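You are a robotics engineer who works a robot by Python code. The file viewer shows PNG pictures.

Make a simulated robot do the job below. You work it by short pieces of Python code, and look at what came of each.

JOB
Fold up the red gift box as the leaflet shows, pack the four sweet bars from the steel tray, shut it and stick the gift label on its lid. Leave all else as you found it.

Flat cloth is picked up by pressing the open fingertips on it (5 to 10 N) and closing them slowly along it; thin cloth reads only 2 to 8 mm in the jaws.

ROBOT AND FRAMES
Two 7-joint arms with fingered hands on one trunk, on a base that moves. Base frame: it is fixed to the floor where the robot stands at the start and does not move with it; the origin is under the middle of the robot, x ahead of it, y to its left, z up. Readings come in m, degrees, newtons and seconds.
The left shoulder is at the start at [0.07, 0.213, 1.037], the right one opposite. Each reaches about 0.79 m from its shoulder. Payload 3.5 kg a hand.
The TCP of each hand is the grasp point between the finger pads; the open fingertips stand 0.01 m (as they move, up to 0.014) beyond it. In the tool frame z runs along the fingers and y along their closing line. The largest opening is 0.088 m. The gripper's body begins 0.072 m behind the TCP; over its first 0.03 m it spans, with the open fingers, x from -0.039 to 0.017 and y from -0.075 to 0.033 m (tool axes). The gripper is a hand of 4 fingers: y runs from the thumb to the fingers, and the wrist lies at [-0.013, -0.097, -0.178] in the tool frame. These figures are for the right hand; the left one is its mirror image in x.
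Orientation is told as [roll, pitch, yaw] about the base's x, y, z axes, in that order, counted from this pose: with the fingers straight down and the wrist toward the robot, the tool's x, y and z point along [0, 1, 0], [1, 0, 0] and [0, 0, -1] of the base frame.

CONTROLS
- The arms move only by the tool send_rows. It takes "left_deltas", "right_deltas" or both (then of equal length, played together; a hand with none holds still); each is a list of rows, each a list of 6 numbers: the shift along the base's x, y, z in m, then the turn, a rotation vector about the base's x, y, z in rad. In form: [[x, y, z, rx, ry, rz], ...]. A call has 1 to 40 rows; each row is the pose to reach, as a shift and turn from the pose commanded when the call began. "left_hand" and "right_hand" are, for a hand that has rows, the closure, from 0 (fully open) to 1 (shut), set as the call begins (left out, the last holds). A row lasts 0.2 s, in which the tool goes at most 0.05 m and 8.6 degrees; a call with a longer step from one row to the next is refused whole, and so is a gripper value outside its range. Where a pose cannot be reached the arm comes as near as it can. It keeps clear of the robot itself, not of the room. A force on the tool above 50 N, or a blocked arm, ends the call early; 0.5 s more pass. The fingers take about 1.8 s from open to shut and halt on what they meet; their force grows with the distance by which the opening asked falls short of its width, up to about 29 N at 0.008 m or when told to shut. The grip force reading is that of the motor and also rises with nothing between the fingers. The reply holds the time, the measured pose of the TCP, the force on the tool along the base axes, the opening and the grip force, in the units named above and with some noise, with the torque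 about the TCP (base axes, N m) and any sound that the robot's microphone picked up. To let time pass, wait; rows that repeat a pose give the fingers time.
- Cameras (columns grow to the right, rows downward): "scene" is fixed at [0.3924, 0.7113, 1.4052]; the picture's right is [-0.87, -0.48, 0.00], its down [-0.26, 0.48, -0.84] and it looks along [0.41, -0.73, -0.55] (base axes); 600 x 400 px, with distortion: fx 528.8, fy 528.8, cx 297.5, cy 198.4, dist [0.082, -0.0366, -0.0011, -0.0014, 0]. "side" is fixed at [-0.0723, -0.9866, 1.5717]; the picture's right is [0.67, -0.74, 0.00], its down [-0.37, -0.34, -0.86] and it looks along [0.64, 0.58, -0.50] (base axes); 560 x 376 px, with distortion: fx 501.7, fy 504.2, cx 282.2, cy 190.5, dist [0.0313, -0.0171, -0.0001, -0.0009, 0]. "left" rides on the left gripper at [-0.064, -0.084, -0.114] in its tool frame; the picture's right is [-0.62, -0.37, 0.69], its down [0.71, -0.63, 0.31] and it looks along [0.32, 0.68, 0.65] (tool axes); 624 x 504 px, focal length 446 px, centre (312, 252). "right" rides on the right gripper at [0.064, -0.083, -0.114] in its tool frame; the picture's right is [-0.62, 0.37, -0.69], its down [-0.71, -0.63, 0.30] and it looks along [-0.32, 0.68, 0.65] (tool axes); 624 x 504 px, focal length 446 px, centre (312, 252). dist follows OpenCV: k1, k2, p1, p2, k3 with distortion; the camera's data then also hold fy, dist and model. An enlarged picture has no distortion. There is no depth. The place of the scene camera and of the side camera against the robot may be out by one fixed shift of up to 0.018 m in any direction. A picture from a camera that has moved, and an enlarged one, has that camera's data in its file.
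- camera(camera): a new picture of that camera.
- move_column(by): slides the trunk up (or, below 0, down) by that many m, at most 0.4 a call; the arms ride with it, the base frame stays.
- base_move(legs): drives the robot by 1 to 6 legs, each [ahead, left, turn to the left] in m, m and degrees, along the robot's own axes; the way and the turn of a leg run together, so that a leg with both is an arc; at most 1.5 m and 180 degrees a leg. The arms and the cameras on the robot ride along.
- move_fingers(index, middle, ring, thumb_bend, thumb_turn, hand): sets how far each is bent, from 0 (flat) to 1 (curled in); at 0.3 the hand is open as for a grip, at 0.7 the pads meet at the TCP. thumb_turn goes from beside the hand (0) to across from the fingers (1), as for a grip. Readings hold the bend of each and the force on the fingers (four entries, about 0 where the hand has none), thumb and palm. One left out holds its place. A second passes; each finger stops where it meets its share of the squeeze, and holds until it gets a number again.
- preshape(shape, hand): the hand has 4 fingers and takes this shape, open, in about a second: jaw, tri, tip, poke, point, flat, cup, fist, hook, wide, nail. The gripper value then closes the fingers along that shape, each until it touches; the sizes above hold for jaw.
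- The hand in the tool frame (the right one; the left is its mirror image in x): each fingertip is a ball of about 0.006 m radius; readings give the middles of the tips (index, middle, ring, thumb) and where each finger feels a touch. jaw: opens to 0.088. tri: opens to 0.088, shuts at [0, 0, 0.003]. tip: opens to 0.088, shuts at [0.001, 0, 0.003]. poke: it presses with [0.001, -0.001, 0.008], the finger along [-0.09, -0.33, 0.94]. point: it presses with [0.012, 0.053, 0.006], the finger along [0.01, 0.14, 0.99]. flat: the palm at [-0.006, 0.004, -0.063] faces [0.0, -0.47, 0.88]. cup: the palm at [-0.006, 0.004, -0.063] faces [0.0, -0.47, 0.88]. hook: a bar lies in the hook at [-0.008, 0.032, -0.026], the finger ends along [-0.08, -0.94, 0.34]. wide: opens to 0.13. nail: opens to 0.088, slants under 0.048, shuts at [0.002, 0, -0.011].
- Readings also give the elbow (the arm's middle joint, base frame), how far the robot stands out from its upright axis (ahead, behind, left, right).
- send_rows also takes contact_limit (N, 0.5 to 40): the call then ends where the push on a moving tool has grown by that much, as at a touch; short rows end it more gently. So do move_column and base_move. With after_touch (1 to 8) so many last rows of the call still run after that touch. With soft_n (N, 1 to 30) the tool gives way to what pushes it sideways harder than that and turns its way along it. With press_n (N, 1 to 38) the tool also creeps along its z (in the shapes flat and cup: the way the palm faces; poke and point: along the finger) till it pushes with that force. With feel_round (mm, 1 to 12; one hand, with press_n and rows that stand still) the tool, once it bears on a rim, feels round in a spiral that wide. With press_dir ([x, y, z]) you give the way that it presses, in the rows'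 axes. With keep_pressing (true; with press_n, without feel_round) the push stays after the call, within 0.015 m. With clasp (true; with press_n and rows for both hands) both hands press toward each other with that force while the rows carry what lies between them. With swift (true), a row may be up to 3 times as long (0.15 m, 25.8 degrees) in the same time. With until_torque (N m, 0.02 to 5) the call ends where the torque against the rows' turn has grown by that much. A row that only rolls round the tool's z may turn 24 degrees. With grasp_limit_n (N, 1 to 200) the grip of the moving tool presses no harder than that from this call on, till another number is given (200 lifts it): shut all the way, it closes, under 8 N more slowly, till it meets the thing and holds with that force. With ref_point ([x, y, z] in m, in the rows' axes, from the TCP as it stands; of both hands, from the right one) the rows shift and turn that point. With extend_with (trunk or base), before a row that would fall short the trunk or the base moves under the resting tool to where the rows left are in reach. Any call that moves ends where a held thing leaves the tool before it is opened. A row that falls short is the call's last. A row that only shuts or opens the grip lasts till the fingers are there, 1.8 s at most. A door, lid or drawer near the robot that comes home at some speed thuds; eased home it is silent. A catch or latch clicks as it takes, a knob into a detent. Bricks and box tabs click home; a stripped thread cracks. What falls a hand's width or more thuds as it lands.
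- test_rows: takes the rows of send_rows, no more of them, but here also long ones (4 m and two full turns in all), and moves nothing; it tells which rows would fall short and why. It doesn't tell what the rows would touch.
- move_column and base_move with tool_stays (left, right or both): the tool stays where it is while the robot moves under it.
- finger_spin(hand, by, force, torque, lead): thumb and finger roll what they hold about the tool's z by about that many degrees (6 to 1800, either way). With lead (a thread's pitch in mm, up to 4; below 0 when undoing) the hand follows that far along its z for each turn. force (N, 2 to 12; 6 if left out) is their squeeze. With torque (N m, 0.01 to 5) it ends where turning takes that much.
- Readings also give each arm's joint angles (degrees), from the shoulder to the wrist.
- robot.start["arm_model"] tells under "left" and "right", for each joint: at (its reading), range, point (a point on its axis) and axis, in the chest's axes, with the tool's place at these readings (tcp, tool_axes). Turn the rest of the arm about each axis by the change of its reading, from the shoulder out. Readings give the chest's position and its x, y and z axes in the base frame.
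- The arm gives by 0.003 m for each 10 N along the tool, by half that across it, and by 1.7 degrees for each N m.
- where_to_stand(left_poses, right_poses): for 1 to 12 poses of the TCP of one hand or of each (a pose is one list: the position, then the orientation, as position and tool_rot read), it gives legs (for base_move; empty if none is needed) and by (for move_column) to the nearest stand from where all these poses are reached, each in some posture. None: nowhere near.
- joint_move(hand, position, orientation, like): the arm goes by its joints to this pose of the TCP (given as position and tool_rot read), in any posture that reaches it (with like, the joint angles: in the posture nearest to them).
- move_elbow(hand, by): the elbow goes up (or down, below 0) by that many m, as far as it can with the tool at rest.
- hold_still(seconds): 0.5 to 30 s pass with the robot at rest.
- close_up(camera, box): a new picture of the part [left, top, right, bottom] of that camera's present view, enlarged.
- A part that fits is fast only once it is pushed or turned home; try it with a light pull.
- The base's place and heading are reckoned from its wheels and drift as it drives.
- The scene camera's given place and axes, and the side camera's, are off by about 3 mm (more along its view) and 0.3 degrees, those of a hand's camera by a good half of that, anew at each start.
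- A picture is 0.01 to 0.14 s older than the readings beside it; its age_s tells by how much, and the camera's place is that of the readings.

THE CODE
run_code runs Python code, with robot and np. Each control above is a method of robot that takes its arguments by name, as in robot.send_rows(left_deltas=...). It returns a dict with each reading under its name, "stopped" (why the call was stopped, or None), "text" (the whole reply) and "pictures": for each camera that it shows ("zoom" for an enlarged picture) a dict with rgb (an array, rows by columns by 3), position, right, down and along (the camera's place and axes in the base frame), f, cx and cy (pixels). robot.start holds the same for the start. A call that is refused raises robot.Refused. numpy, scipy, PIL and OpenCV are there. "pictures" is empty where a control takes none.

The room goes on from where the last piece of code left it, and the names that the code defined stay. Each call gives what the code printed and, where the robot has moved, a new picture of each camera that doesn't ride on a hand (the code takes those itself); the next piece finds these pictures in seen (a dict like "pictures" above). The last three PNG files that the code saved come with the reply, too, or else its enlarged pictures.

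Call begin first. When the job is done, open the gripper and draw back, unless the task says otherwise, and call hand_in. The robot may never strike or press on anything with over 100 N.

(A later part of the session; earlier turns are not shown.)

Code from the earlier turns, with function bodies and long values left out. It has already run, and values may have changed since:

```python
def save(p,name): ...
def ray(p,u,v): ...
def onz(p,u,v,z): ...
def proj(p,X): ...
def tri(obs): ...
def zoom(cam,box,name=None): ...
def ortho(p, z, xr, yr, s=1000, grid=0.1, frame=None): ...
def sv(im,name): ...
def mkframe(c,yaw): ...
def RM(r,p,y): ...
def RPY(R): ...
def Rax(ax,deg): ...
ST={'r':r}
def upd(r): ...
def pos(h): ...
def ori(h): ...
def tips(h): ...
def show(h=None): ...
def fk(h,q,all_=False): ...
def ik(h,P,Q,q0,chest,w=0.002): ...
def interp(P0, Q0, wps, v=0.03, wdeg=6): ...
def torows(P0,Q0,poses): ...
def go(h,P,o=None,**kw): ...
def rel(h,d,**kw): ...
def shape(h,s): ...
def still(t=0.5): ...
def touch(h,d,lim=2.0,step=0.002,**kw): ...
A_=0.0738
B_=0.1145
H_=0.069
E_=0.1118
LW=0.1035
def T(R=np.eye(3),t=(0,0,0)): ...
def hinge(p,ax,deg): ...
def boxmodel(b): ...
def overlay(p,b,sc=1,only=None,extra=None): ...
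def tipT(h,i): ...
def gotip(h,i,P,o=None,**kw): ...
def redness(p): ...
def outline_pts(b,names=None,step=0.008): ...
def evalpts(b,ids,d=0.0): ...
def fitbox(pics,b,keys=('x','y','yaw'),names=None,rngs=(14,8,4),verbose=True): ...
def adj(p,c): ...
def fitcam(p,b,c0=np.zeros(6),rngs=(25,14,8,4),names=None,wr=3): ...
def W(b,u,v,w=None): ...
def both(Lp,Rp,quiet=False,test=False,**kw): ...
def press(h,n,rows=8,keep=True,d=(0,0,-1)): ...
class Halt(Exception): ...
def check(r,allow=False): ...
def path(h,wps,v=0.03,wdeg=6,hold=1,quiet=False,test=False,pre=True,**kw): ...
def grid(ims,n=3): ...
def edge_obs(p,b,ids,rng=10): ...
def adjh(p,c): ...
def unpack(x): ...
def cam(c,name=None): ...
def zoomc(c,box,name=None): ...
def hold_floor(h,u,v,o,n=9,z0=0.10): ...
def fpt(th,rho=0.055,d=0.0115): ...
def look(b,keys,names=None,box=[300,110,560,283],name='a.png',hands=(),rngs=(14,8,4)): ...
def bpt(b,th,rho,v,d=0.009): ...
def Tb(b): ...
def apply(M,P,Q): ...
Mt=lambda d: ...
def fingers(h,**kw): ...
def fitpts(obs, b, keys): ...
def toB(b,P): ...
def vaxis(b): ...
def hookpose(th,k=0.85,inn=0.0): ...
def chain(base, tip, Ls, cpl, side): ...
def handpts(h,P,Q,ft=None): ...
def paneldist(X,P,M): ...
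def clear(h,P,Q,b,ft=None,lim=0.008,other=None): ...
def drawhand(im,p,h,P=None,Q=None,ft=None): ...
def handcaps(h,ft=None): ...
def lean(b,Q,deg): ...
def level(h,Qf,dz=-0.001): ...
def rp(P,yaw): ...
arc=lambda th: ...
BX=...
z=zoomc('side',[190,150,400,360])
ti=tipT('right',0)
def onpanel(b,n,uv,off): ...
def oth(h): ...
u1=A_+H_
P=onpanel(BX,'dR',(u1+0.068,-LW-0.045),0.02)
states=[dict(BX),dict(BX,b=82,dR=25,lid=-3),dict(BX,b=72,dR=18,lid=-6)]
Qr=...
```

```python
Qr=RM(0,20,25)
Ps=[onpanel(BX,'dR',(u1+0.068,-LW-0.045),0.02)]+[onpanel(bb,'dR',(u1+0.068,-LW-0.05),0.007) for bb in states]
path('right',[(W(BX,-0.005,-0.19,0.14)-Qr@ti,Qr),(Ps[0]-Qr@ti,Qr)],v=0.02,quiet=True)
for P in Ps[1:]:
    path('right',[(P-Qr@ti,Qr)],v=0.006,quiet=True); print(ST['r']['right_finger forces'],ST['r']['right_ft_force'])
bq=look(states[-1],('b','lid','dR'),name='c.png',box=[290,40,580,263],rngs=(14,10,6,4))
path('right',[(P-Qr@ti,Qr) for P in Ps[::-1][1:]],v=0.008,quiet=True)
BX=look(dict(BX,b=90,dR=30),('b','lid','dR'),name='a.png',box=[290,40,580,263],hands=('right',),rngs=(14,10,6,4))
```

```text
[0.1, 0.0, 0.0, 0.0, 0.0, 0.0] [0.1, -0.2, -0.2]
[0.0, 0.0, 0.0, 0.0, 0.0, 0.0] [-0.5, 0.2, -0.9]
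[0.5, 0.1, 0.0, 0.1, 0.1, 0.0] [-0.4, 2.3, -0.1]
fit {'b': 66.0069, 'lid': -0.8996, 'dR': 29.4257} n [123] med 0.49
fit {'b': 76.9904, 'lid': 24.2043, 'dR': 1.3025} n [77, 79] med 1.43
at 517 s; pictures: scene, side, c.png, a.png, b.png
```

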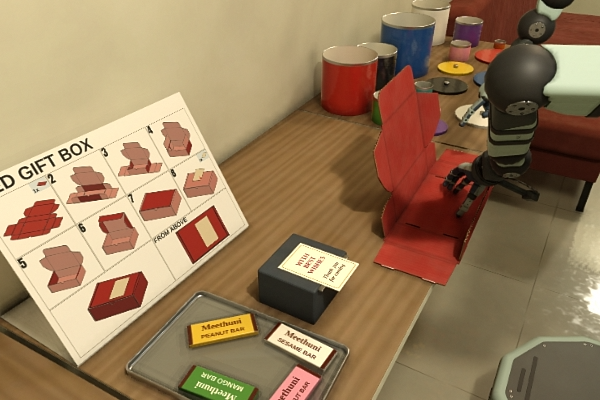

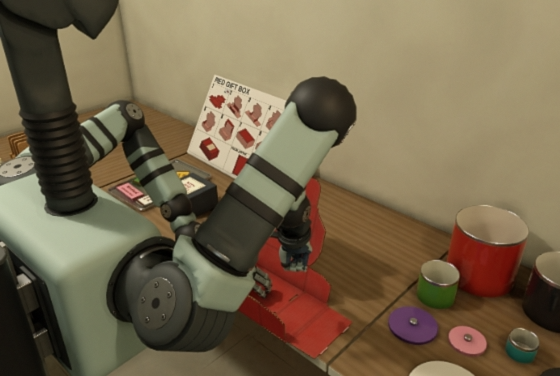

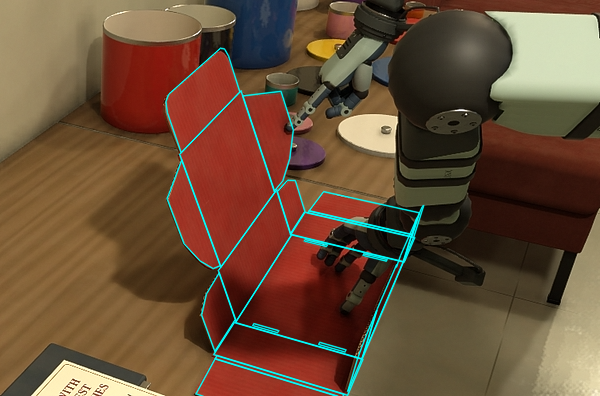

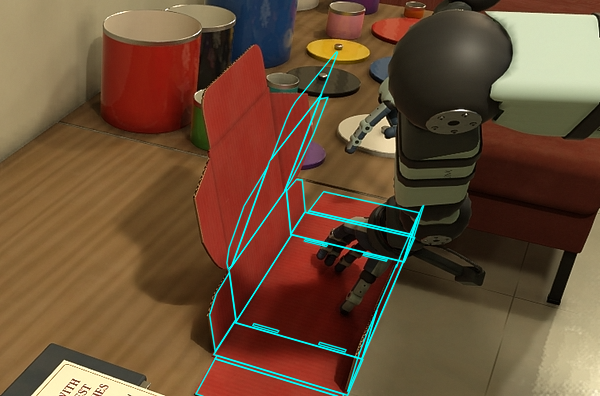

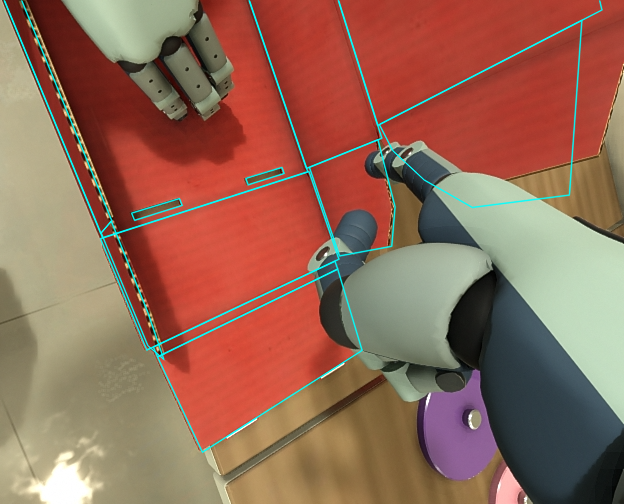

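```python
BX=look(dict(BX,b=77,lid=0,dR=35),('b','lid','dR'),name='c.png',box=[290,40,580,263],hands=('right',),rngs=(8,6,4))
def rp(P,yaw,pt=-3): Q=RM(0,pt,yaw); return (np.array(P)-Q@ti,Q)
arc=lambda th: rp(bpt(BX,th,0.088,-0.076,0.012),86)
wp=[rp(W(BX,0.02,-0.20,0.13),40,10),rp(W(BX,0.115,-0.205,0.10),80),rp(bpt(BX,68,0.088,-0.19,0.012),84),arc(68)]
for P,Q in interp(pos('right'),ori('right'),wp,0.02,8):
    c=clear('right',P,Q,BX)
    if c: print(np.round(P,3),c)
print([clear('right',*arc(th),dict(BX,b=th-4,lid=3)) for th in (80,100,125)])
path('right',wp,v=0.015)
for th in (85,100,112,119,125):
    path('right',[arc(th)],v=0.005,wdeg=3,quiet=True); print(th,ST['r']['right_finger forces'],ST['r']['right_ft_force'])
cam('right','c.png')
path('right',[arc(t) for t in (112,100,88,75)],v=0.008,quiet=True); print(ST['r']['right_finger forces'])
BX=look(dict(BX,b=88,lid=0),('x','y','yaw','b','lid'),name='a.png',hands=('right',),box=[290,40,580,263])
```

```text
fit {'b': 76.3432, 'lid': -1.6567, 'dR': 34.124} n [123, 81] med 0.85
['index-lid:-8 index-dR:-8 indextip-lid:-4 palm-dR:4 thumbtip-dR:5', 'index-lid:-3 indextip-lid:-3 index-dR:-2 thumbtip-dR:6', 'indextip-lid:-3 index-lid:0 index-dR:4 thumbtip-dR:8']
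right p [0.6995, -0.4482, 0.8135] rot [0.1, -2.8, 86.0] F [-0.3, 0.0, 0.0] w 0.0351 ff [0.2, 0.1, 0.0, 0.1, 0.1, 0.0] q [100, 14, 27, 64, -13, -40, -86]
right joints allow a turn about the tool's z of: [160.0, -40.0]
85 [0.2, 0.1, 0.0, 0.0, 0.0, 0.1] [0.3, -0.3, 0.2]
100 [0.5, 0.0, 0.1, 0.1, 0.0, 0.1] [0.3, 0.5, -0.3]
112 [0.6, 0.1, 0.1, 0.0, 0.0, 0.0] [0.2, 0.7, 1.0]
119 [1.3, 0.0, 0.0, 0.1, 0.0, 0.0] [1.1, -0.4, 0.5]
125 [1.1, 0.0, 0.1, 0.0, 0.0, 0.0] [1.1, -0.9, 0.0]
[0.0, 0.0, 0.0, 0.1, 0.1, 0.0]
fit {'x': 0.5777, 'y': -0.2935, 'yaw': 0.5081, 'b': 90.7595, 'lid': 2.1226} n [135, 17] med 0.73
at 538 s; pictures: scene, side, c.png, a.png, b.png
```

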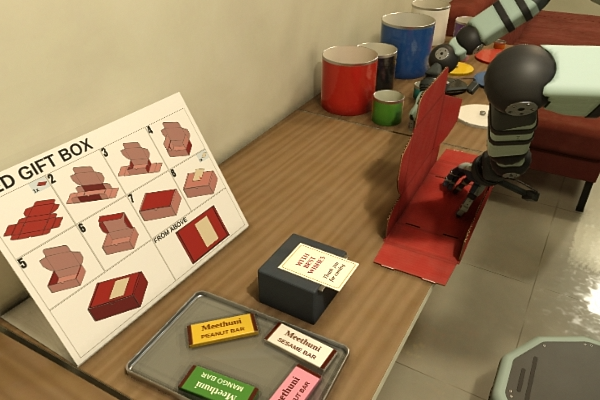

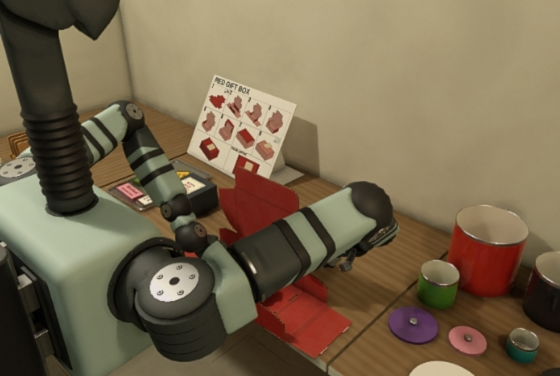

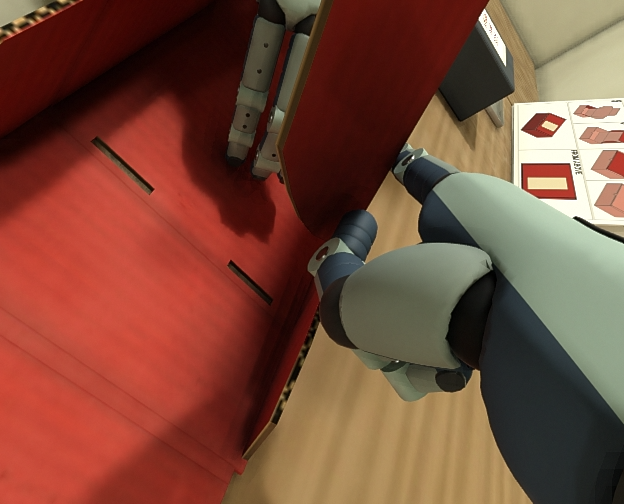

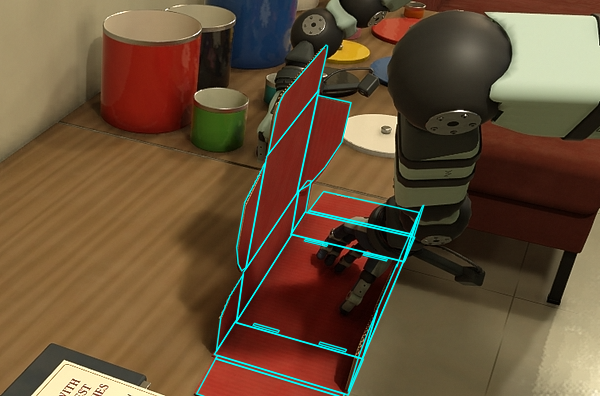

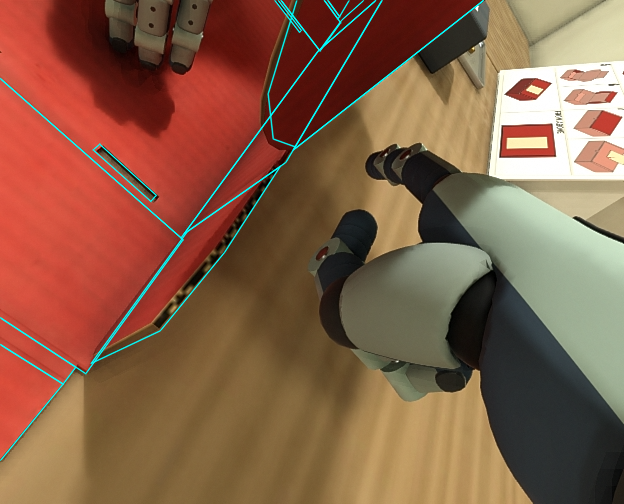

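```python
def earpt(b,k,s,th,r=0.048,rho=0.043,d=0.0095):
    bb=dict(b); bb[k+s]=th; sg=-1 if k=='ef' else 1; sv_=1 if s=='L' else -1
    return onpanel(bb,k+s,(sg*(A_+rho),sv_*(E_+r)),-d),bb
for pt,yw0,yw1 in [(0,86,70),(10,86,70),(-5,90,80),(10,90,50)]:
    print('back',pt,yw0,yw1)
    for th in (-5,20,45,70,95,120):
        P,bb=earpt(BX,'eb','R',th); Q=RM(0,pt,np.interp(th,[0,120],[yw0,yw1])); print('  ',th,clear('right',P-Q@ti,Q,bb,other=oth('left')))
for pt,yw0,yw1 in [(5,55,75)]:
    print('front',pt,yw0,yw1)
    for th in (-5,20,45,70,95,120):
        P,bb=earpt(dict(BX,ebR=85),'ef','R',th); Q=RM(0,pt,np.interp(th,[0,120],[yw0,yw1])); print('  ',th,clear('right',P-Q@ti,Q,bb,other=oth('left')))
```

```text
back 0 86 70
   -5 index-ebR:-1 indextip-ebR:0
   20 indextip-ebR:2 index-ebR:3
   45 indextip-ebR:2 index-ebR:7
   70 indextip-ebR:2
   95 indextip-ebR:2
   120 indextip-ebR:2
back 10 86 70
   -5 index-ebR:-1 indextip-ebR:0
   20 indextip-ebR:2 index-ebR:3
   45 indextip-ebR:2 index-ebR:6
   70 indextip-ebR:2 index-ebR:8
   95 indextip-ebR:2
   120 indextip-ebR:2
back -5 90 80
   -5 index-ebR:-1 indextip-ebR:0
   20 indextip-ebR:2 index-ebR:4
   45 indextip-ebR:2
   70 indextip-ebR:2
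   95 indextip-ebR:2
   120 indextip-ebR:2
back 10 90 50
   -5 index-ebR:0 indextip-ebR:1
   20 indextip-ebR:2 index-ebR:3
   45 indextip-ebR:2 index-ebR:5
   70 indextip-ebR:2 index-ebR:7
   95 indextip-ebR:2
   120 indextip-ebR:2
front 5 55 75
   -5 indextip-efR:1 index-efR:3
   20 indextip-efR:1 index-efR:6
   45 indextip-efR:2
   70 indextip-efR:2
   95 indextip-efR:2
   120 indextip-efR:2 index-efR:8
at 538 s; pictures: none, as the robot has not moved
```

```python
def earpose(h,k,th,pt,yws,**kw):
    s='L' if h=='left' else 'R'; P,bb=earpt(BX,k,s,th,**kw); Q=RM(0,pt,np.interp(th,[0,120],yws)+BX['yaw']); return (P-Q@tipT(h,0),Q)
def chk(h,wp,b=None,lim=0.004):
    o='left' if h=='right' else 'right'
    for P,Q in interp(pos(h),ori(h),wp,0.012,6):
        c=clear(h,P,Q,b or BX,lim=lim,other=oth(o))
        if c: print(np.round(P,3),c)
eb=lambda th: earpose('right','eb',th,3,[86,70])
wp=[rp(W(BX,0.11,-0.16,0.07),86,3),eb(-22)]
chk('right',wp); path('right',wp,v=0.015,quiet=True)
for th in (0,20,45,70,95,110,120):
    path('right',[eb(t) for t in np.linspace(th-15,th,2)][(th==120):],v=0.005,wdeg=3,quiet=True,hold=0); print(th,ST['r']['right_finger forces'])
cam('right','c.png')
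path('right',[eb(t) for t in (105,90,75,62)],v=0.008,quiet=True); print(ST['r']['right_finger forces'])
BX=look(dict(BX,ebR=82),('ebR',),name='a.png',hands=('right',),box=[340,100,520,219])
```

```text
0 [0.0, 0.0, 0.0, 0.1, 0.1, 0.0]
20 [2.0, 0.0, 0.0, 0.0, 0.0, 0.0]
45 [9.1, 0.0, 0.0, 0.1, 0.1, 0.0]
70 [12.0, 0.0, 0.0, 0.1, 0.0, 0.0]
95 [8.8, 0.0, 0.0, 0.0, 0.0, 0.1]
110 [1.9, 0.1, 0.0, 0.0, 0.0, 0.0]
120 [1.0, 0.1, 0.0, 0.1, 0.1, 0.1]
[0.1, 0.0, 0.0, 0.0, 0.0, 0.0]
fit {'ebR': 89.613} n [17, 2] med 1.5
at 559 s; pictures: scene, side, c.png, a.png, b.png
```

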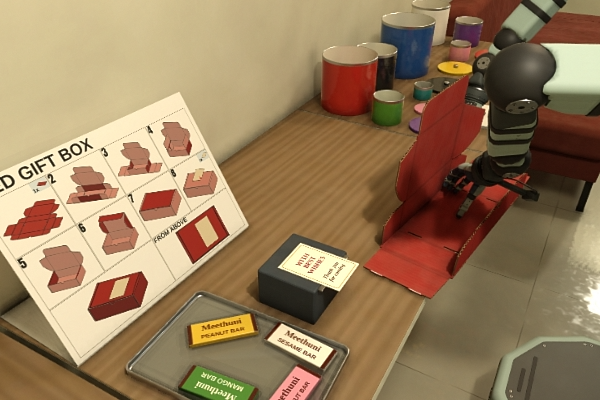

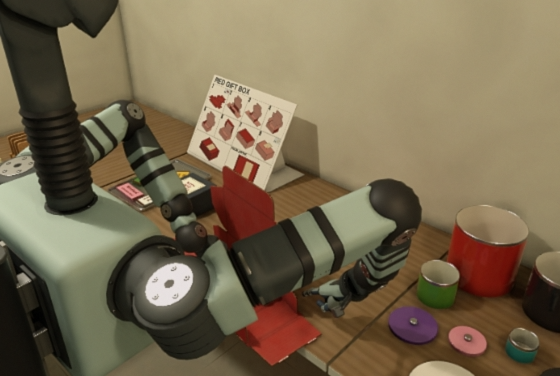

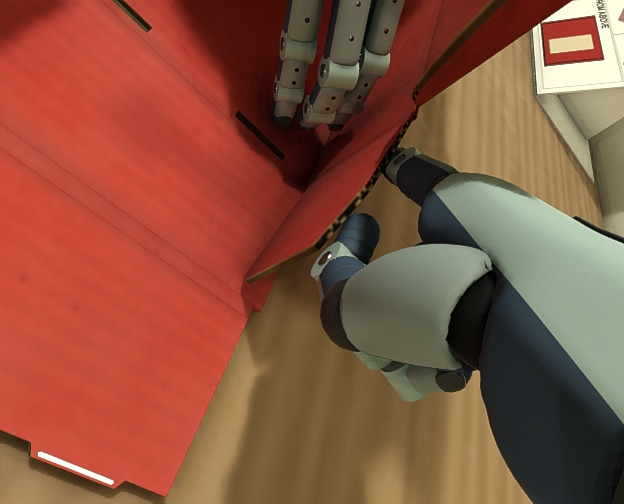

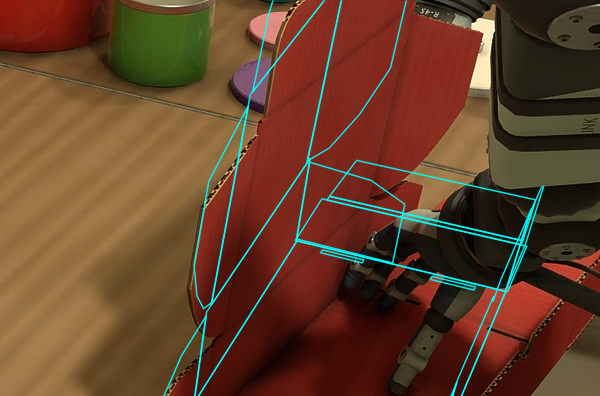

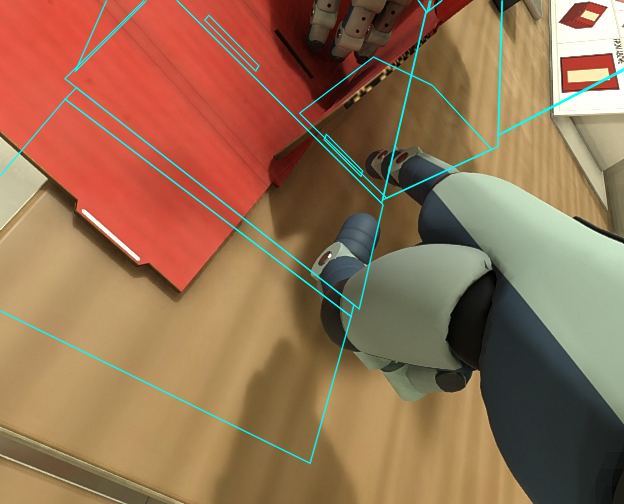

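```python
show()
PR=cam('right'); z=zoomc('scene',[330,60,560,310],'c.png')
b=fitpts([(PR,'iR',(0.068,-(B_+.0695+.0065+.0665)),180,290),(PR,'floor',(0.039,-0.108),294,54),(PR,'oR',(0.075,-(B_+.0695)),277,186)],dict(BX,x=0.555,y=-0.27,yaw=-17),('x','y','yaw'))
b['ebR']=5
b=fitbox([z,PR],b,('x','y','yaw','b','f','ebR'))
sv(overlay(z,b,2),'a.png'); sv(overlay(PR,b),'b.png')
```

```text
left p [0.5613, -0.3045, 0.7711] rot [22.6, -1.7, -68.6] F [-2.5, -1.0, 19.3] w 0.0833 ff [9.4, 0.0, 0.0, 0.0, 9.4, 0.1] q [97, 28, 36, 119, -2, 37, -106]
right p [0.6058, -0.5204, 0.7856] rot [0.0, 2.6, 78.5] F [0.4, -0.5, -0.6] w 0.0361 ff [0.1, 0.0, 0.0, 0.0, 0.0, 0.0] q [110, 26, 18, 95, -9, -19, -94]
right joints allow a turn about the tool's z of: [290.0, -140.0]
{'x': 0.5481, 'y': -0.255, 'yaw': -9.7556} [-1.2  2.3  2.7 -1.6  4.4 -1.3]
fit {'x': 0.5468, 'y': -0.2545, 'yaw': -9.4112, 'b': 91.154, 'f': 71.0771, 'ebR': 7.9438} n [215, 38] med 0.49
at 559 s; pictures: c.png, a.png, b.png
```

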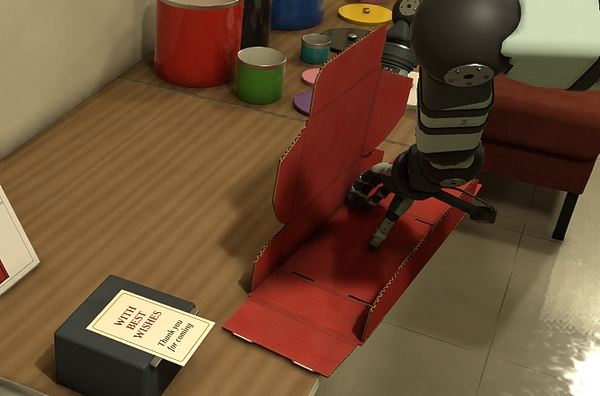

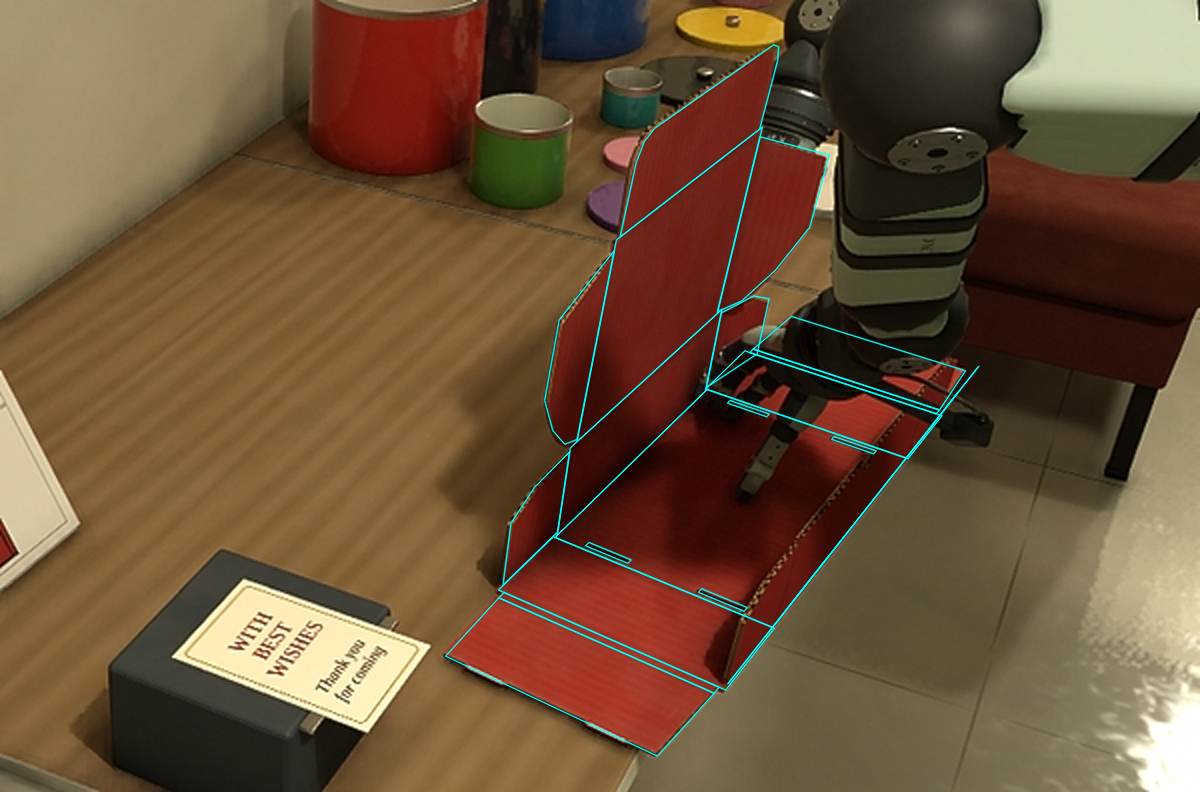

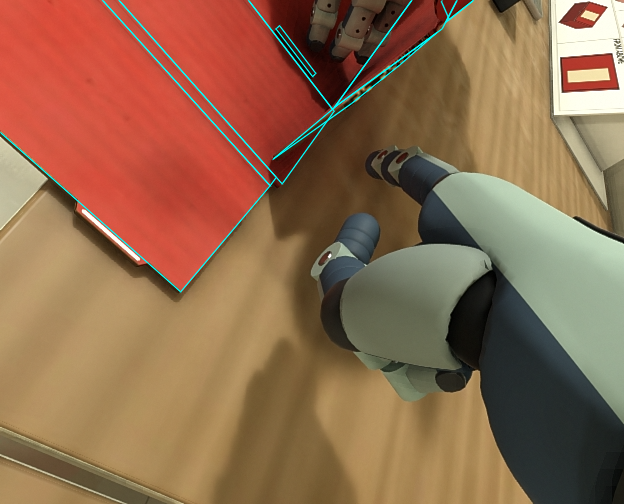

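```python
BX=dict(b,f=88)
rel('right',(0.02,-0.05,0.08),quiet=True)
print([toB(BX,t) for t in tips('left')])
rel('left',(0,0,0.006),quiet=True); show('left')
rel('left',(0.040,-0.012,0),v=0.004,contact_limit=4)
rel('left',(-0.008,0,0),v=0.004,quiet=True)
BX=look(dict(BX,x=BX['x']+0.03,yaw=-4),('x','y','yaw','b','f','ebR'),name='a.png',hands=('right',),box=[330,60,560,310],rngs=(25,14,8,4))
```

```text
[array([ 0.044 , -0.0898,  0.0083]), array([ 0.057 , -0.0857,  0.014 ]), array([ 0.0667, -0.0796,  0.0216]), array([-0.0025, -0.0049,  0.0087])]
left p [0.5608, -0.3019, 0.7728] rot [22.5, -1.6, -68.5] F [0.5, -1.5, 7.6] w 0.0812 ff [5.9, 0.0, 0.0, 0.1, 1.8, 0.0] q [98, 28, 36, 120, -2, 37, -106]
left joints allow a turn about the tool's z of: [120.0, -100.0]
left p [0.5618, -0.3028, 0.7733] rot [22.4, -2.0, -68.7] F [0.8, 0.0, 1.8] w 0.0833 ff [2.1, 0.0, 0.0, 0.0, 0.0, 0.0] q [98, 29, 36, 119, -3, 37, -106]
STOPPED stopped in row 2 (left hand): the force on the tool changed by as much as was asked; the commanded pose now lies on the row's line, as far along as the tool got
left joints allow a turn about the tool's z of: [120.0, -100.0] | stopped in row 2 (left hand): the force on the tool changed by as much as was asked; the commanded pose now lies on the row's line, as far along as the tool got
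fit {'x': 0.5475, 'y': -0.2555, 'yaw': -9.0383, 'b': 90.9454, 'f': 120.7094, 'ebR': 0.3003} n [211, 54] med 0.85
at 563 s; pictures: scene, side, a.png, b.png
```

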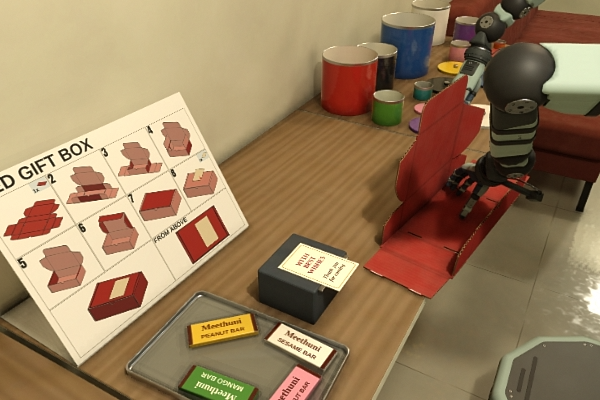

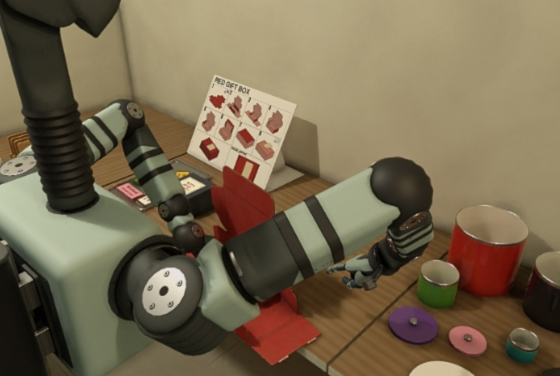

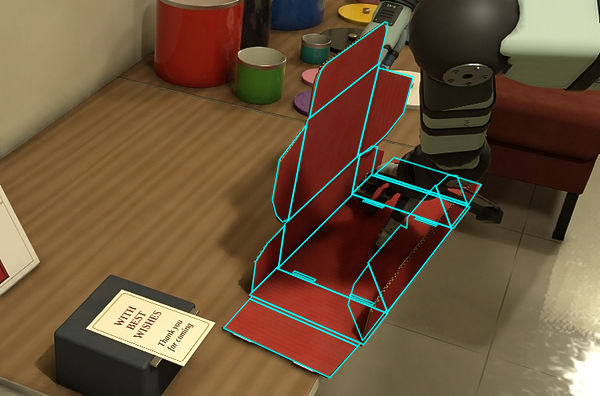

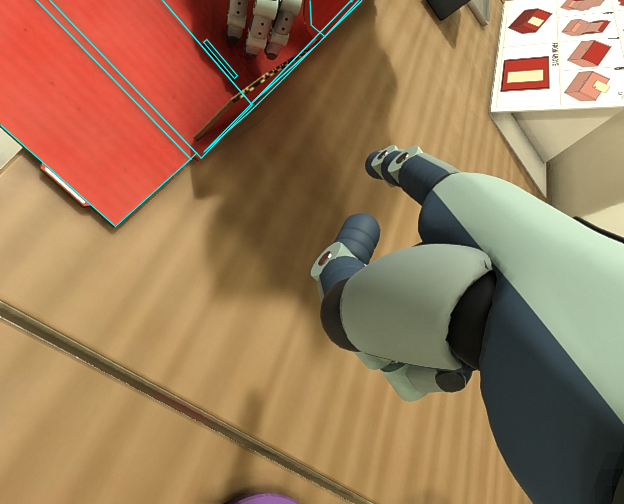

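```python
BX.update(f=88,ebR=12)
rel('left',(0,0,0.007)); still(); show('left'); print([toB(BX,t) for t in tips('left')])
rel('left',(0.048,-0.012,0),v=0.004,contact_limit=4)
rel('left',(-0.010,0,0),v=0.004,quiet=True)
BX=look(dict(BX,x=BX['x']+0.03,yaw=-4),('x','y','yaw','b'),name='a.png',hands=('right',),box=[330,60,560,310],rngs=(25,14,8,4))
```

```text
left p [0.5524, -0.3024, 0.7809] rot [22.4, -1.8, -68.8] F [0.7, -0.2, 0.1] w 0.0862 ff [0.0, 0.1, 0.1, 0.0, 0.0, 0.0] q [99, 29, 36, 122, -2, 38, -106]
left joints allow a turn about the tool's z of: [120.0, -100.0]
left p [0.5524, -0.3023, 0.7807] rot [22.4, -1.8, -68.8] F [1.2, 1.0, 0.2] w 0.0862 ff [0.0, 0.0, 0.0, 0.0, 0.0, 0.1] q [99, 29, 36, 122, -2, 38, -106]
[array([ 0.0338, -0.0898,  0.0182]), array([ 0.0459, -0.0837,  0.0233]), array([ 0.0557, -0.0777,  0.0308]), array([-0.0122, -0.0021,  0.0184])]
left p [0.6023, -0.315, 0.7794] rot [22.3, -1.8, -68.8] F [-0.8, 0.3, 0.5] w 0.0862 ff [0.0, 0.0, 0.3, 0.1, 0.1, 0.0] q [100, 25, 38, 112, 1, 30, -100]
left joints allow a turn about the tool's z of: [110.0, -110.0]
fit {'x': 0.5709, 'y': -0.2664, 'yaw': 0.2042, 'b': 86.4892} n [147, 64] med 0.9
at 568 s; pictures: scene, side, a.png, b.png
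```

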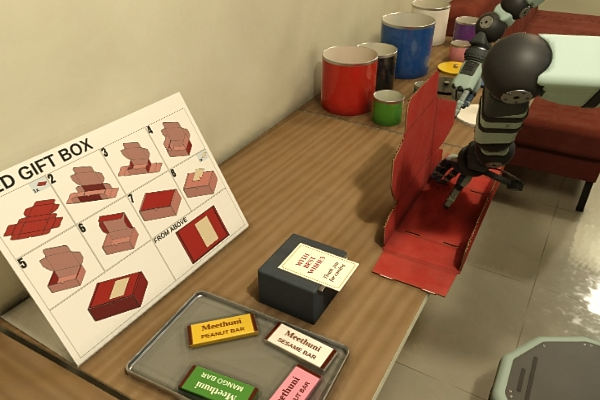

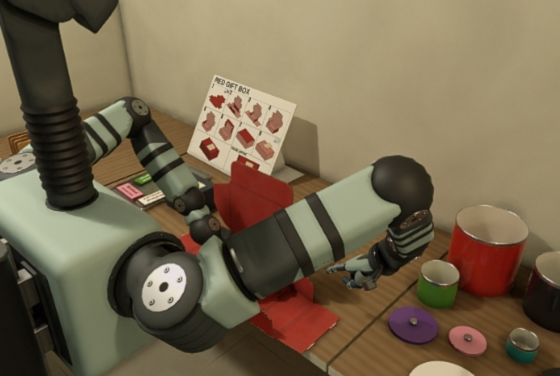

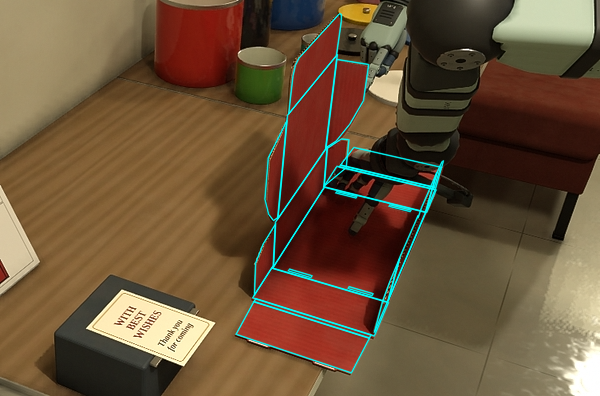

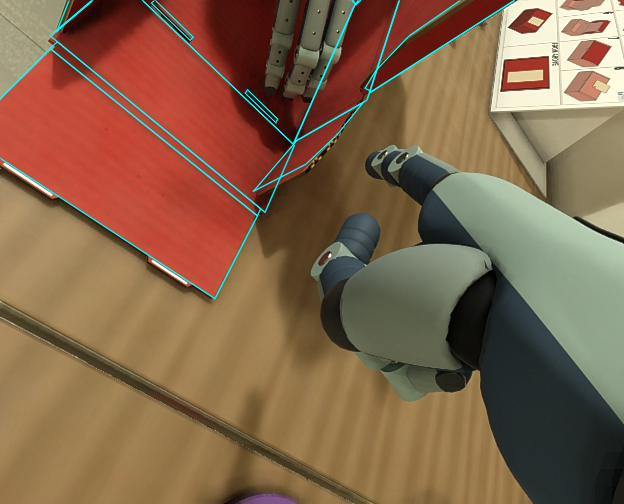

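```python
Ql=level('left',lambda p:lean(BX,RM(0,p,-72),14))
def rehold(h,u,v,Q,n=16):
    go(h,W(BX,u,v,0.024),Q,quiet=True,v=0.012,wdeg=4)
    touch(h,(0,0,-0.018),2.5,step=0.001); press(h,n)
rehold('left',0.0,0.005,Ql)
BX=look(BX,('x','y','yaw','b','lid','dR'),name='a.png',hands=('right',),box=[330,60,560,310],rngs=(8,6,4))
def earpose(h,k,th,pt,yws,ln=(0,0),**kw):
    s='L' if h=='left' else 'R'; P,bb=earpt(BX,k,s,th,**kw); Q=lean(BX,RM(0,pt,np.interp(th,[0,120],yws)+BX['yaw']),np.interp(th,[0,90],ln)); return (P-Q@tipT(h,0),Q)
eb=lambda th: earpose('right','eb',th,15,[85,70],ln=(-14,0),r=0.057,rho=np.interp(th,[0,60],[0.014,0.022]))
for th in (-5,10,20,45,70,95,120): print(th,clear('right',*eb(th),dict(BX,ebR=th),other=oth('left')))
path('right',[eb(-10),eb(40),eb(120)],test=True)
```

```text
left p [0.5712, -0.2641, 0.77] rot [13.4, -1.6, -71.8] F [-1.1, -0.7, 15.9] w 0.085 ff [11.0, 0.1, 0.0, 0.0, 3.9, 0.0] q [101, 35, 32, 113, -3, 16, -107]
left joints allow a turn about the tool's z of: [120.0, -120.0]
fit {'x': 0.5706, 'y': -0.2651, 'yaw': 0.1343, 'b': 87.31, 'lid': 0.8717, 'dR': 34.7722} n [132, 63] med 0.45
-5 indextip-ebR:0 index-ebR:1
10 indextip-ebR:0 index-ebR:2
20 indextip-ebR:0 index-ebR:3
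45 indextip-ebR:0 index-ebR:5
70 indextip-ebR:1 index-ebR:6
95 indextip-ebR:1 index-ebR:7
120 indextip-ebR:0 index-ebR:8
every row is in reach
at 575 s; pictures: scene, side, a.png, b.png
```

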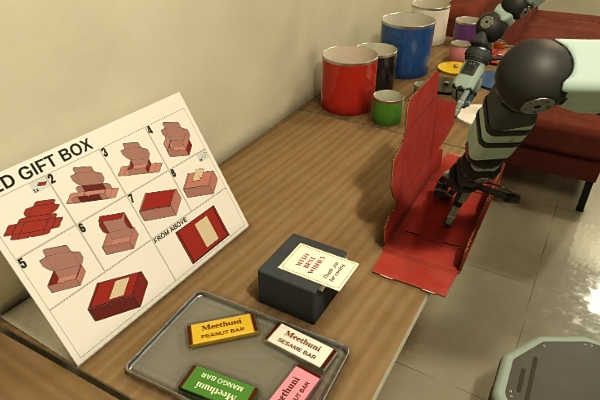

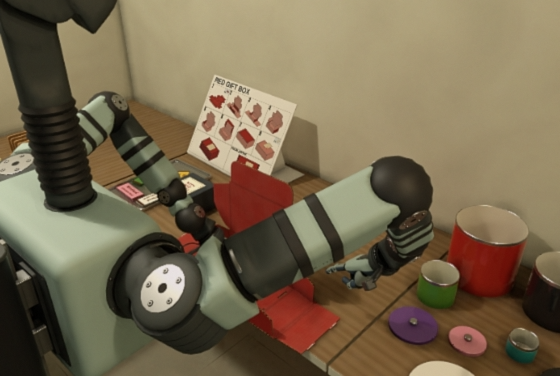

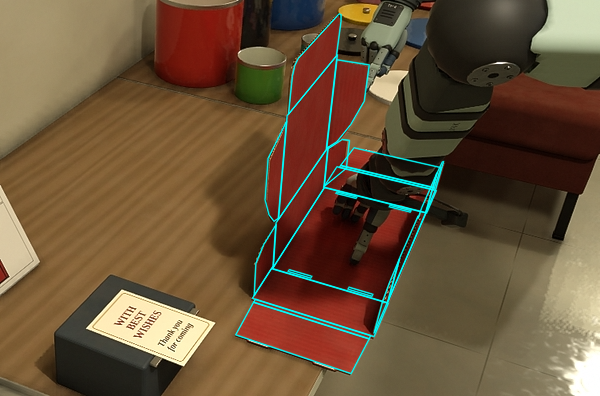

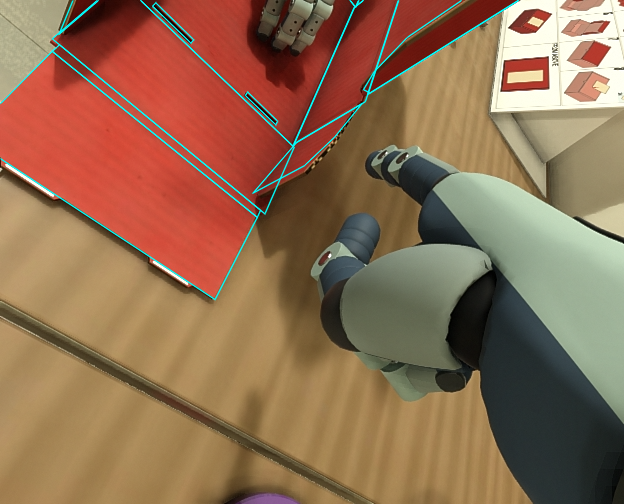

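```python
def sweep(h,fn,ths,lim=3.5,v=0.005,wdeg=3,sub=5,verbose=True,prev=None):
    log=[]
    for th in ths:
        ts=[th] if prev is None else np.linspace(prev,th,max(1,int(np.ceil(abs(th-prev)/sub)))+1)[1:]
        r=path(h,[fn(t) for t in ts],v=v,wdeg=wdeg,quiet=True,hold=1,pre=False,contact_limit=max(lim,3.0)); prev=th
        ff=r[h+'_finger forces']; log.append('%g:%s'%(th,max(ff)))
        if r['stopped'] or max(ff)>lim:
            print(' '.join(log)); show(); raise Halt('force at %g'%th)
    if verbose: print(' '.join(log))
wp=[(eb(-20)[0]+[0,-0.01,0.04],eb(-20)[1]),eb(-14)]
chk('right',wp); path('right',wp,v=0.015,quiet=True)
sweep('right',eb,(10,20,30,45,60,80,100,110,118),prev=-14)
cam('right','c.png')
path('right',[eb(t) for t in (105,90,75,62)],v=0.008,quiet=True); print(ST['r']['right_finger forces'])
BX=look(dict(BX,ebR=82),(),name='a.png',hands=('right',),box=[360,100,540,219])
```

```text
10:0.2 20:0.6 30:0.6 45:0.7 60:0.9 80:0.7 100:0.7 110:1.1 118:0.3
[0.3, 0.0, 0.1, 0.0, 0.1, 0.1]
at 599 s; pictures: scene, side, c.png, a.png, b.png
```

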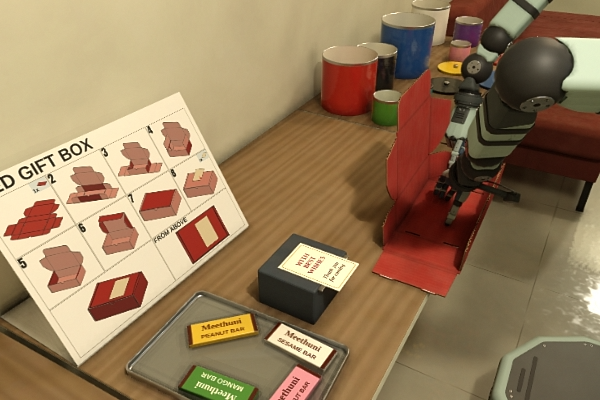

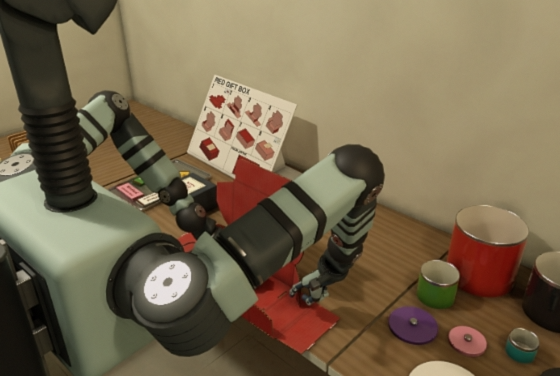

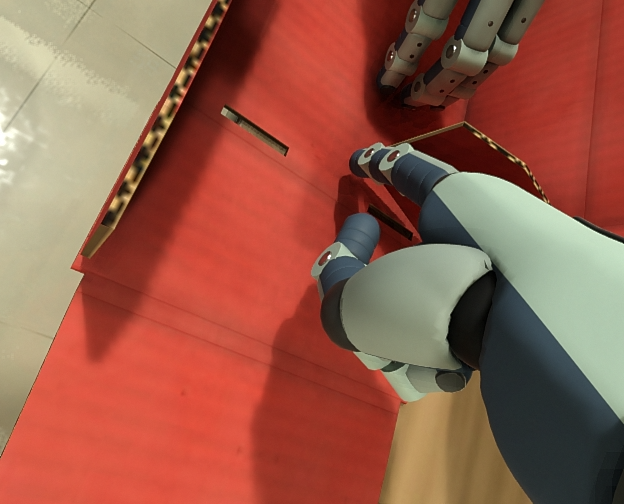

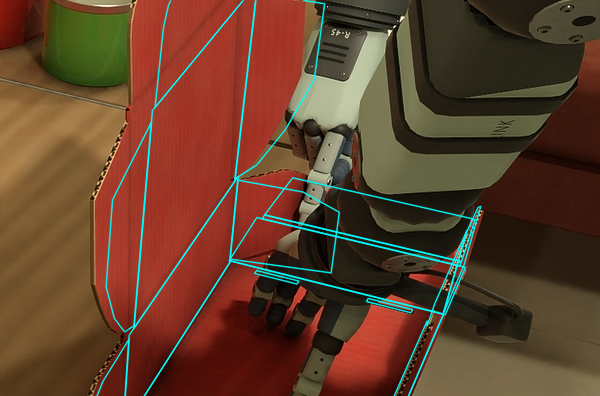

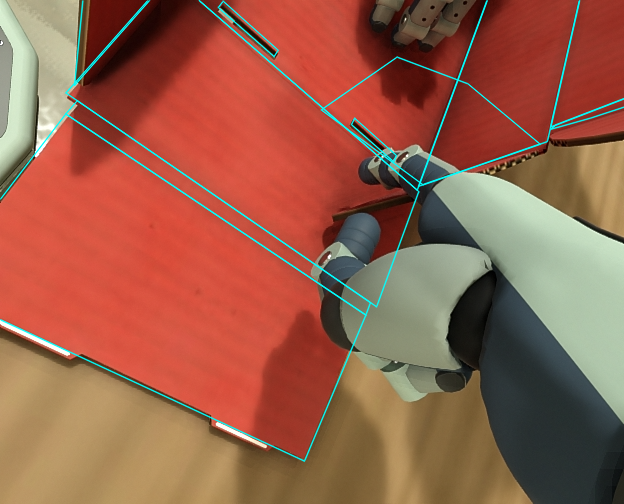

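```python
path('right',[(pos('right')+[-0.02,-0.003,0.005],None),(pos('right')+[-0.025,-0.04,0.07],None)],v=0.008,contact_limit=3)
go('right',(0.60,-0.53,0.87),(0,10,55),quiet=True)
BX=look(dict(BX,ebR=40,b=80),('x','y','yaw','b','lid','ebR'),name='a.png',hands=('right',),box=[330,60,560,310],rngs=(14,8,6,4))
```

```text
right p [0.5715, -0.5285, 0.8606] rot [4.2, 15.7, 78.8] F [-0.2, 0.6, 1.2] w 0.0361 ff [0.0, 0.0, 0.1, 0.0, 0.0, 0.0] q [127, 18, 16, 106, 2, -23, -83]
right joints allow a turn about the tool's z of: [160.0, -120.0]
fit {'x': 0.5706, 'y': -0.2651, 'yaw': 0.0751, 'b': 84.0641, 'lid': 0.2232, 'ebR': 42.5815} n [128, 40] med 0.47
at 607 s; pictures: scene, side, a.png, b.png
```

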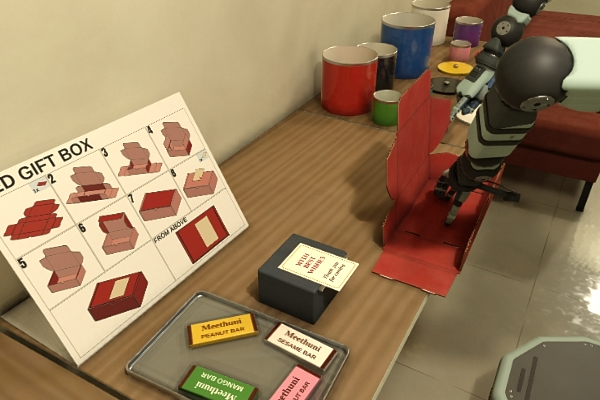

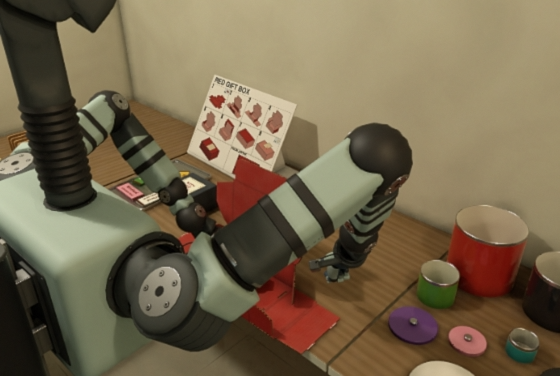

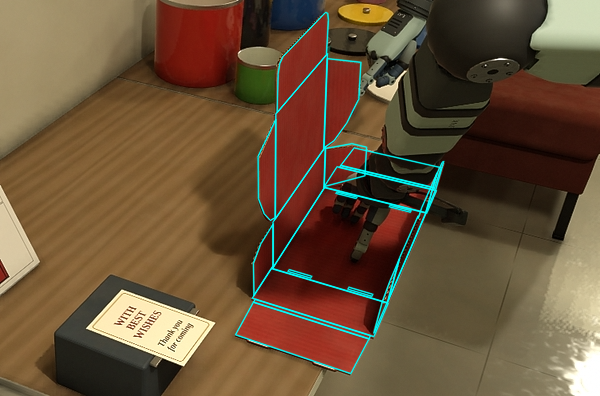

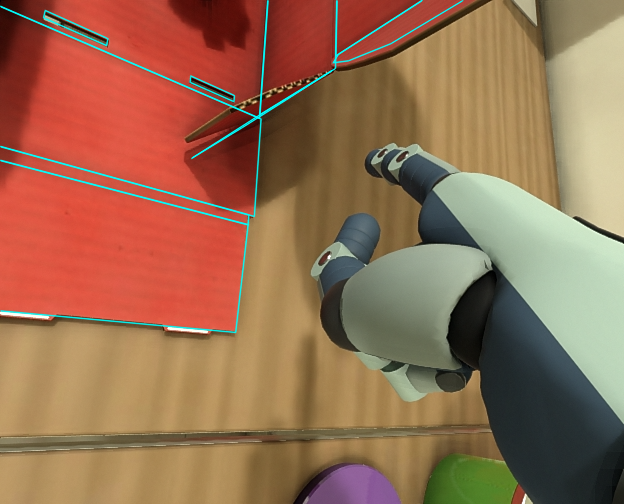

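```python
BX['ebR']=47
eb2=lambda th: earpose('right','eb',th,8,[88,68],r=0.046,rho=np.interp(th,[40,120],[0.032,0.027]))
wp=[(eb2(25)[0]+[0,-0.015,0.03],eb2(25)[1]),eb2(25)]
chk('right',wp); path('right',wp,v=0.015,quiet=True)
sweep('right',eb2,(50,70,90,105,118),prev=25)
PR=cam('right'); sv(overlay(PR,dict(BX,ebR=115)),'c.png')
path('right',[eb2(t) for t in (105,90,75,62)],v=0.008,quiet=True); print(ST['r']['right_finger forces'])
rel('right',(-0.01,-0.03,0.04),quiet=True)
BX=look(dict(BX,ebR=82),(),name='a.png',hands=('right',),box=[360,100,540,219])
```

```text
50:0.1 70:0.3 90:0.5 105:0.6 118:0.8
[0.0, 0.0, 0.0, 0.1, 0.1, 0.0]
at 625 s; pictures: scene, side, c.png, a.png, b.png
```

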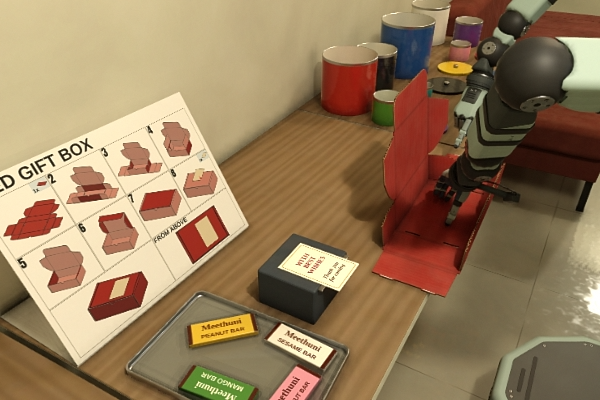

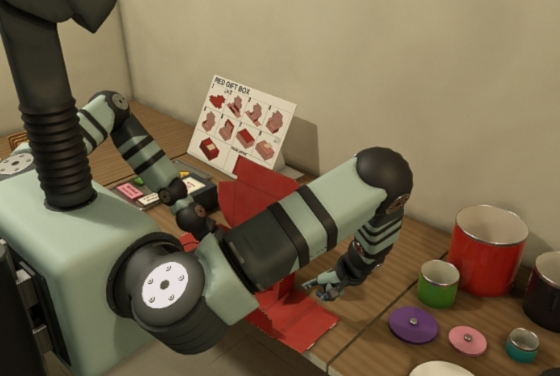

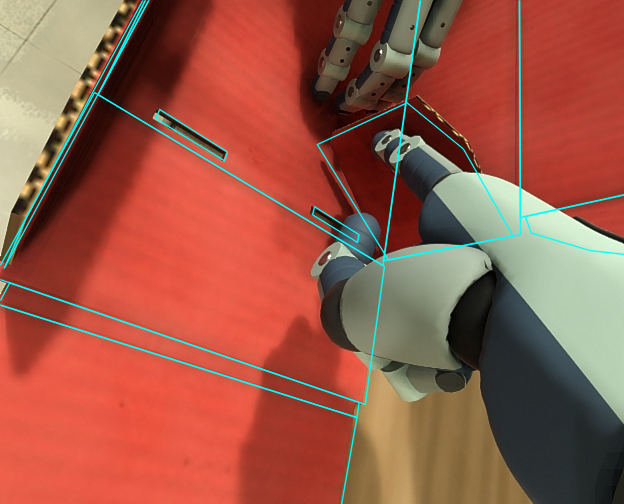

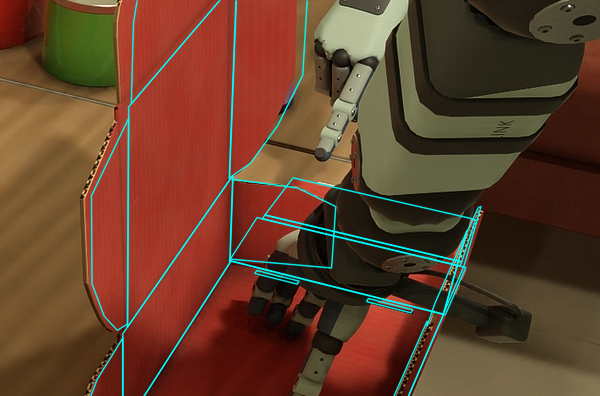

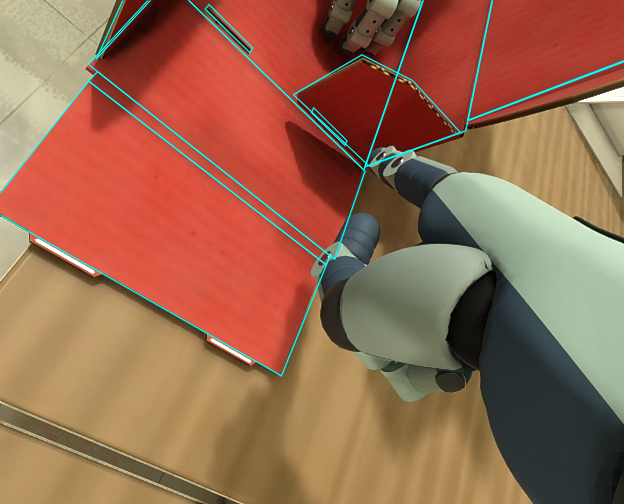

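```python
BX=look(dict(BX,b=82),('b','lid'),name='a.png',hands=('right',),box=[330,60,560,310],rngs=(8,6,4))
ef1=lambda th: earpose('right','ef',th,15,[50,80],r=0.052,rho=0.016)
ef2=lambda th: earpose('right','ef',th,10,[55,92],r=0.046,rho=np.interp(th,[40,120],[0.032,0.027]))
for th in (-5,20,50): print(th,clear('right',*ef1(th),dict(BX,efR=th),other=oth('left')))
for th in (30,60,90,118): print(th,clear('right',*ef2(th),dict(BX,efR=th),other=oth('left')))
e0=ef1(-16)
wp=[(pos('right')+[0,-0.02,0.045],None),(e0[0]+[0,0,0.085],e0[1]),e0]
chk('right',wp); path('right',wp+[ef1(50),ef2(60),ef2(118)],test=True)
```

```text
fit {'b': 81.6451, 'lid': 1.1432} n [124, 39] med 0.63
-5 indextip-efR:0 index-efR:5
20 indextip-efR:1 index-efR:7
50 indextip-efR:1
30 indextip-efR:0
60 indextip-efR:1
90 indextip-efR:1
118 indextip-efR:0
right hand would fall short: row 9 (row 9: joint 4 at its end (1 is at the shoulder); short by 0.009 m and 1.0 degrees; another posture of the arm reaches the last pose; with extend_with the robot looks for a place from which the rows are in reach)
at 628 s; pictures: scene, side, a.png, b.png
```

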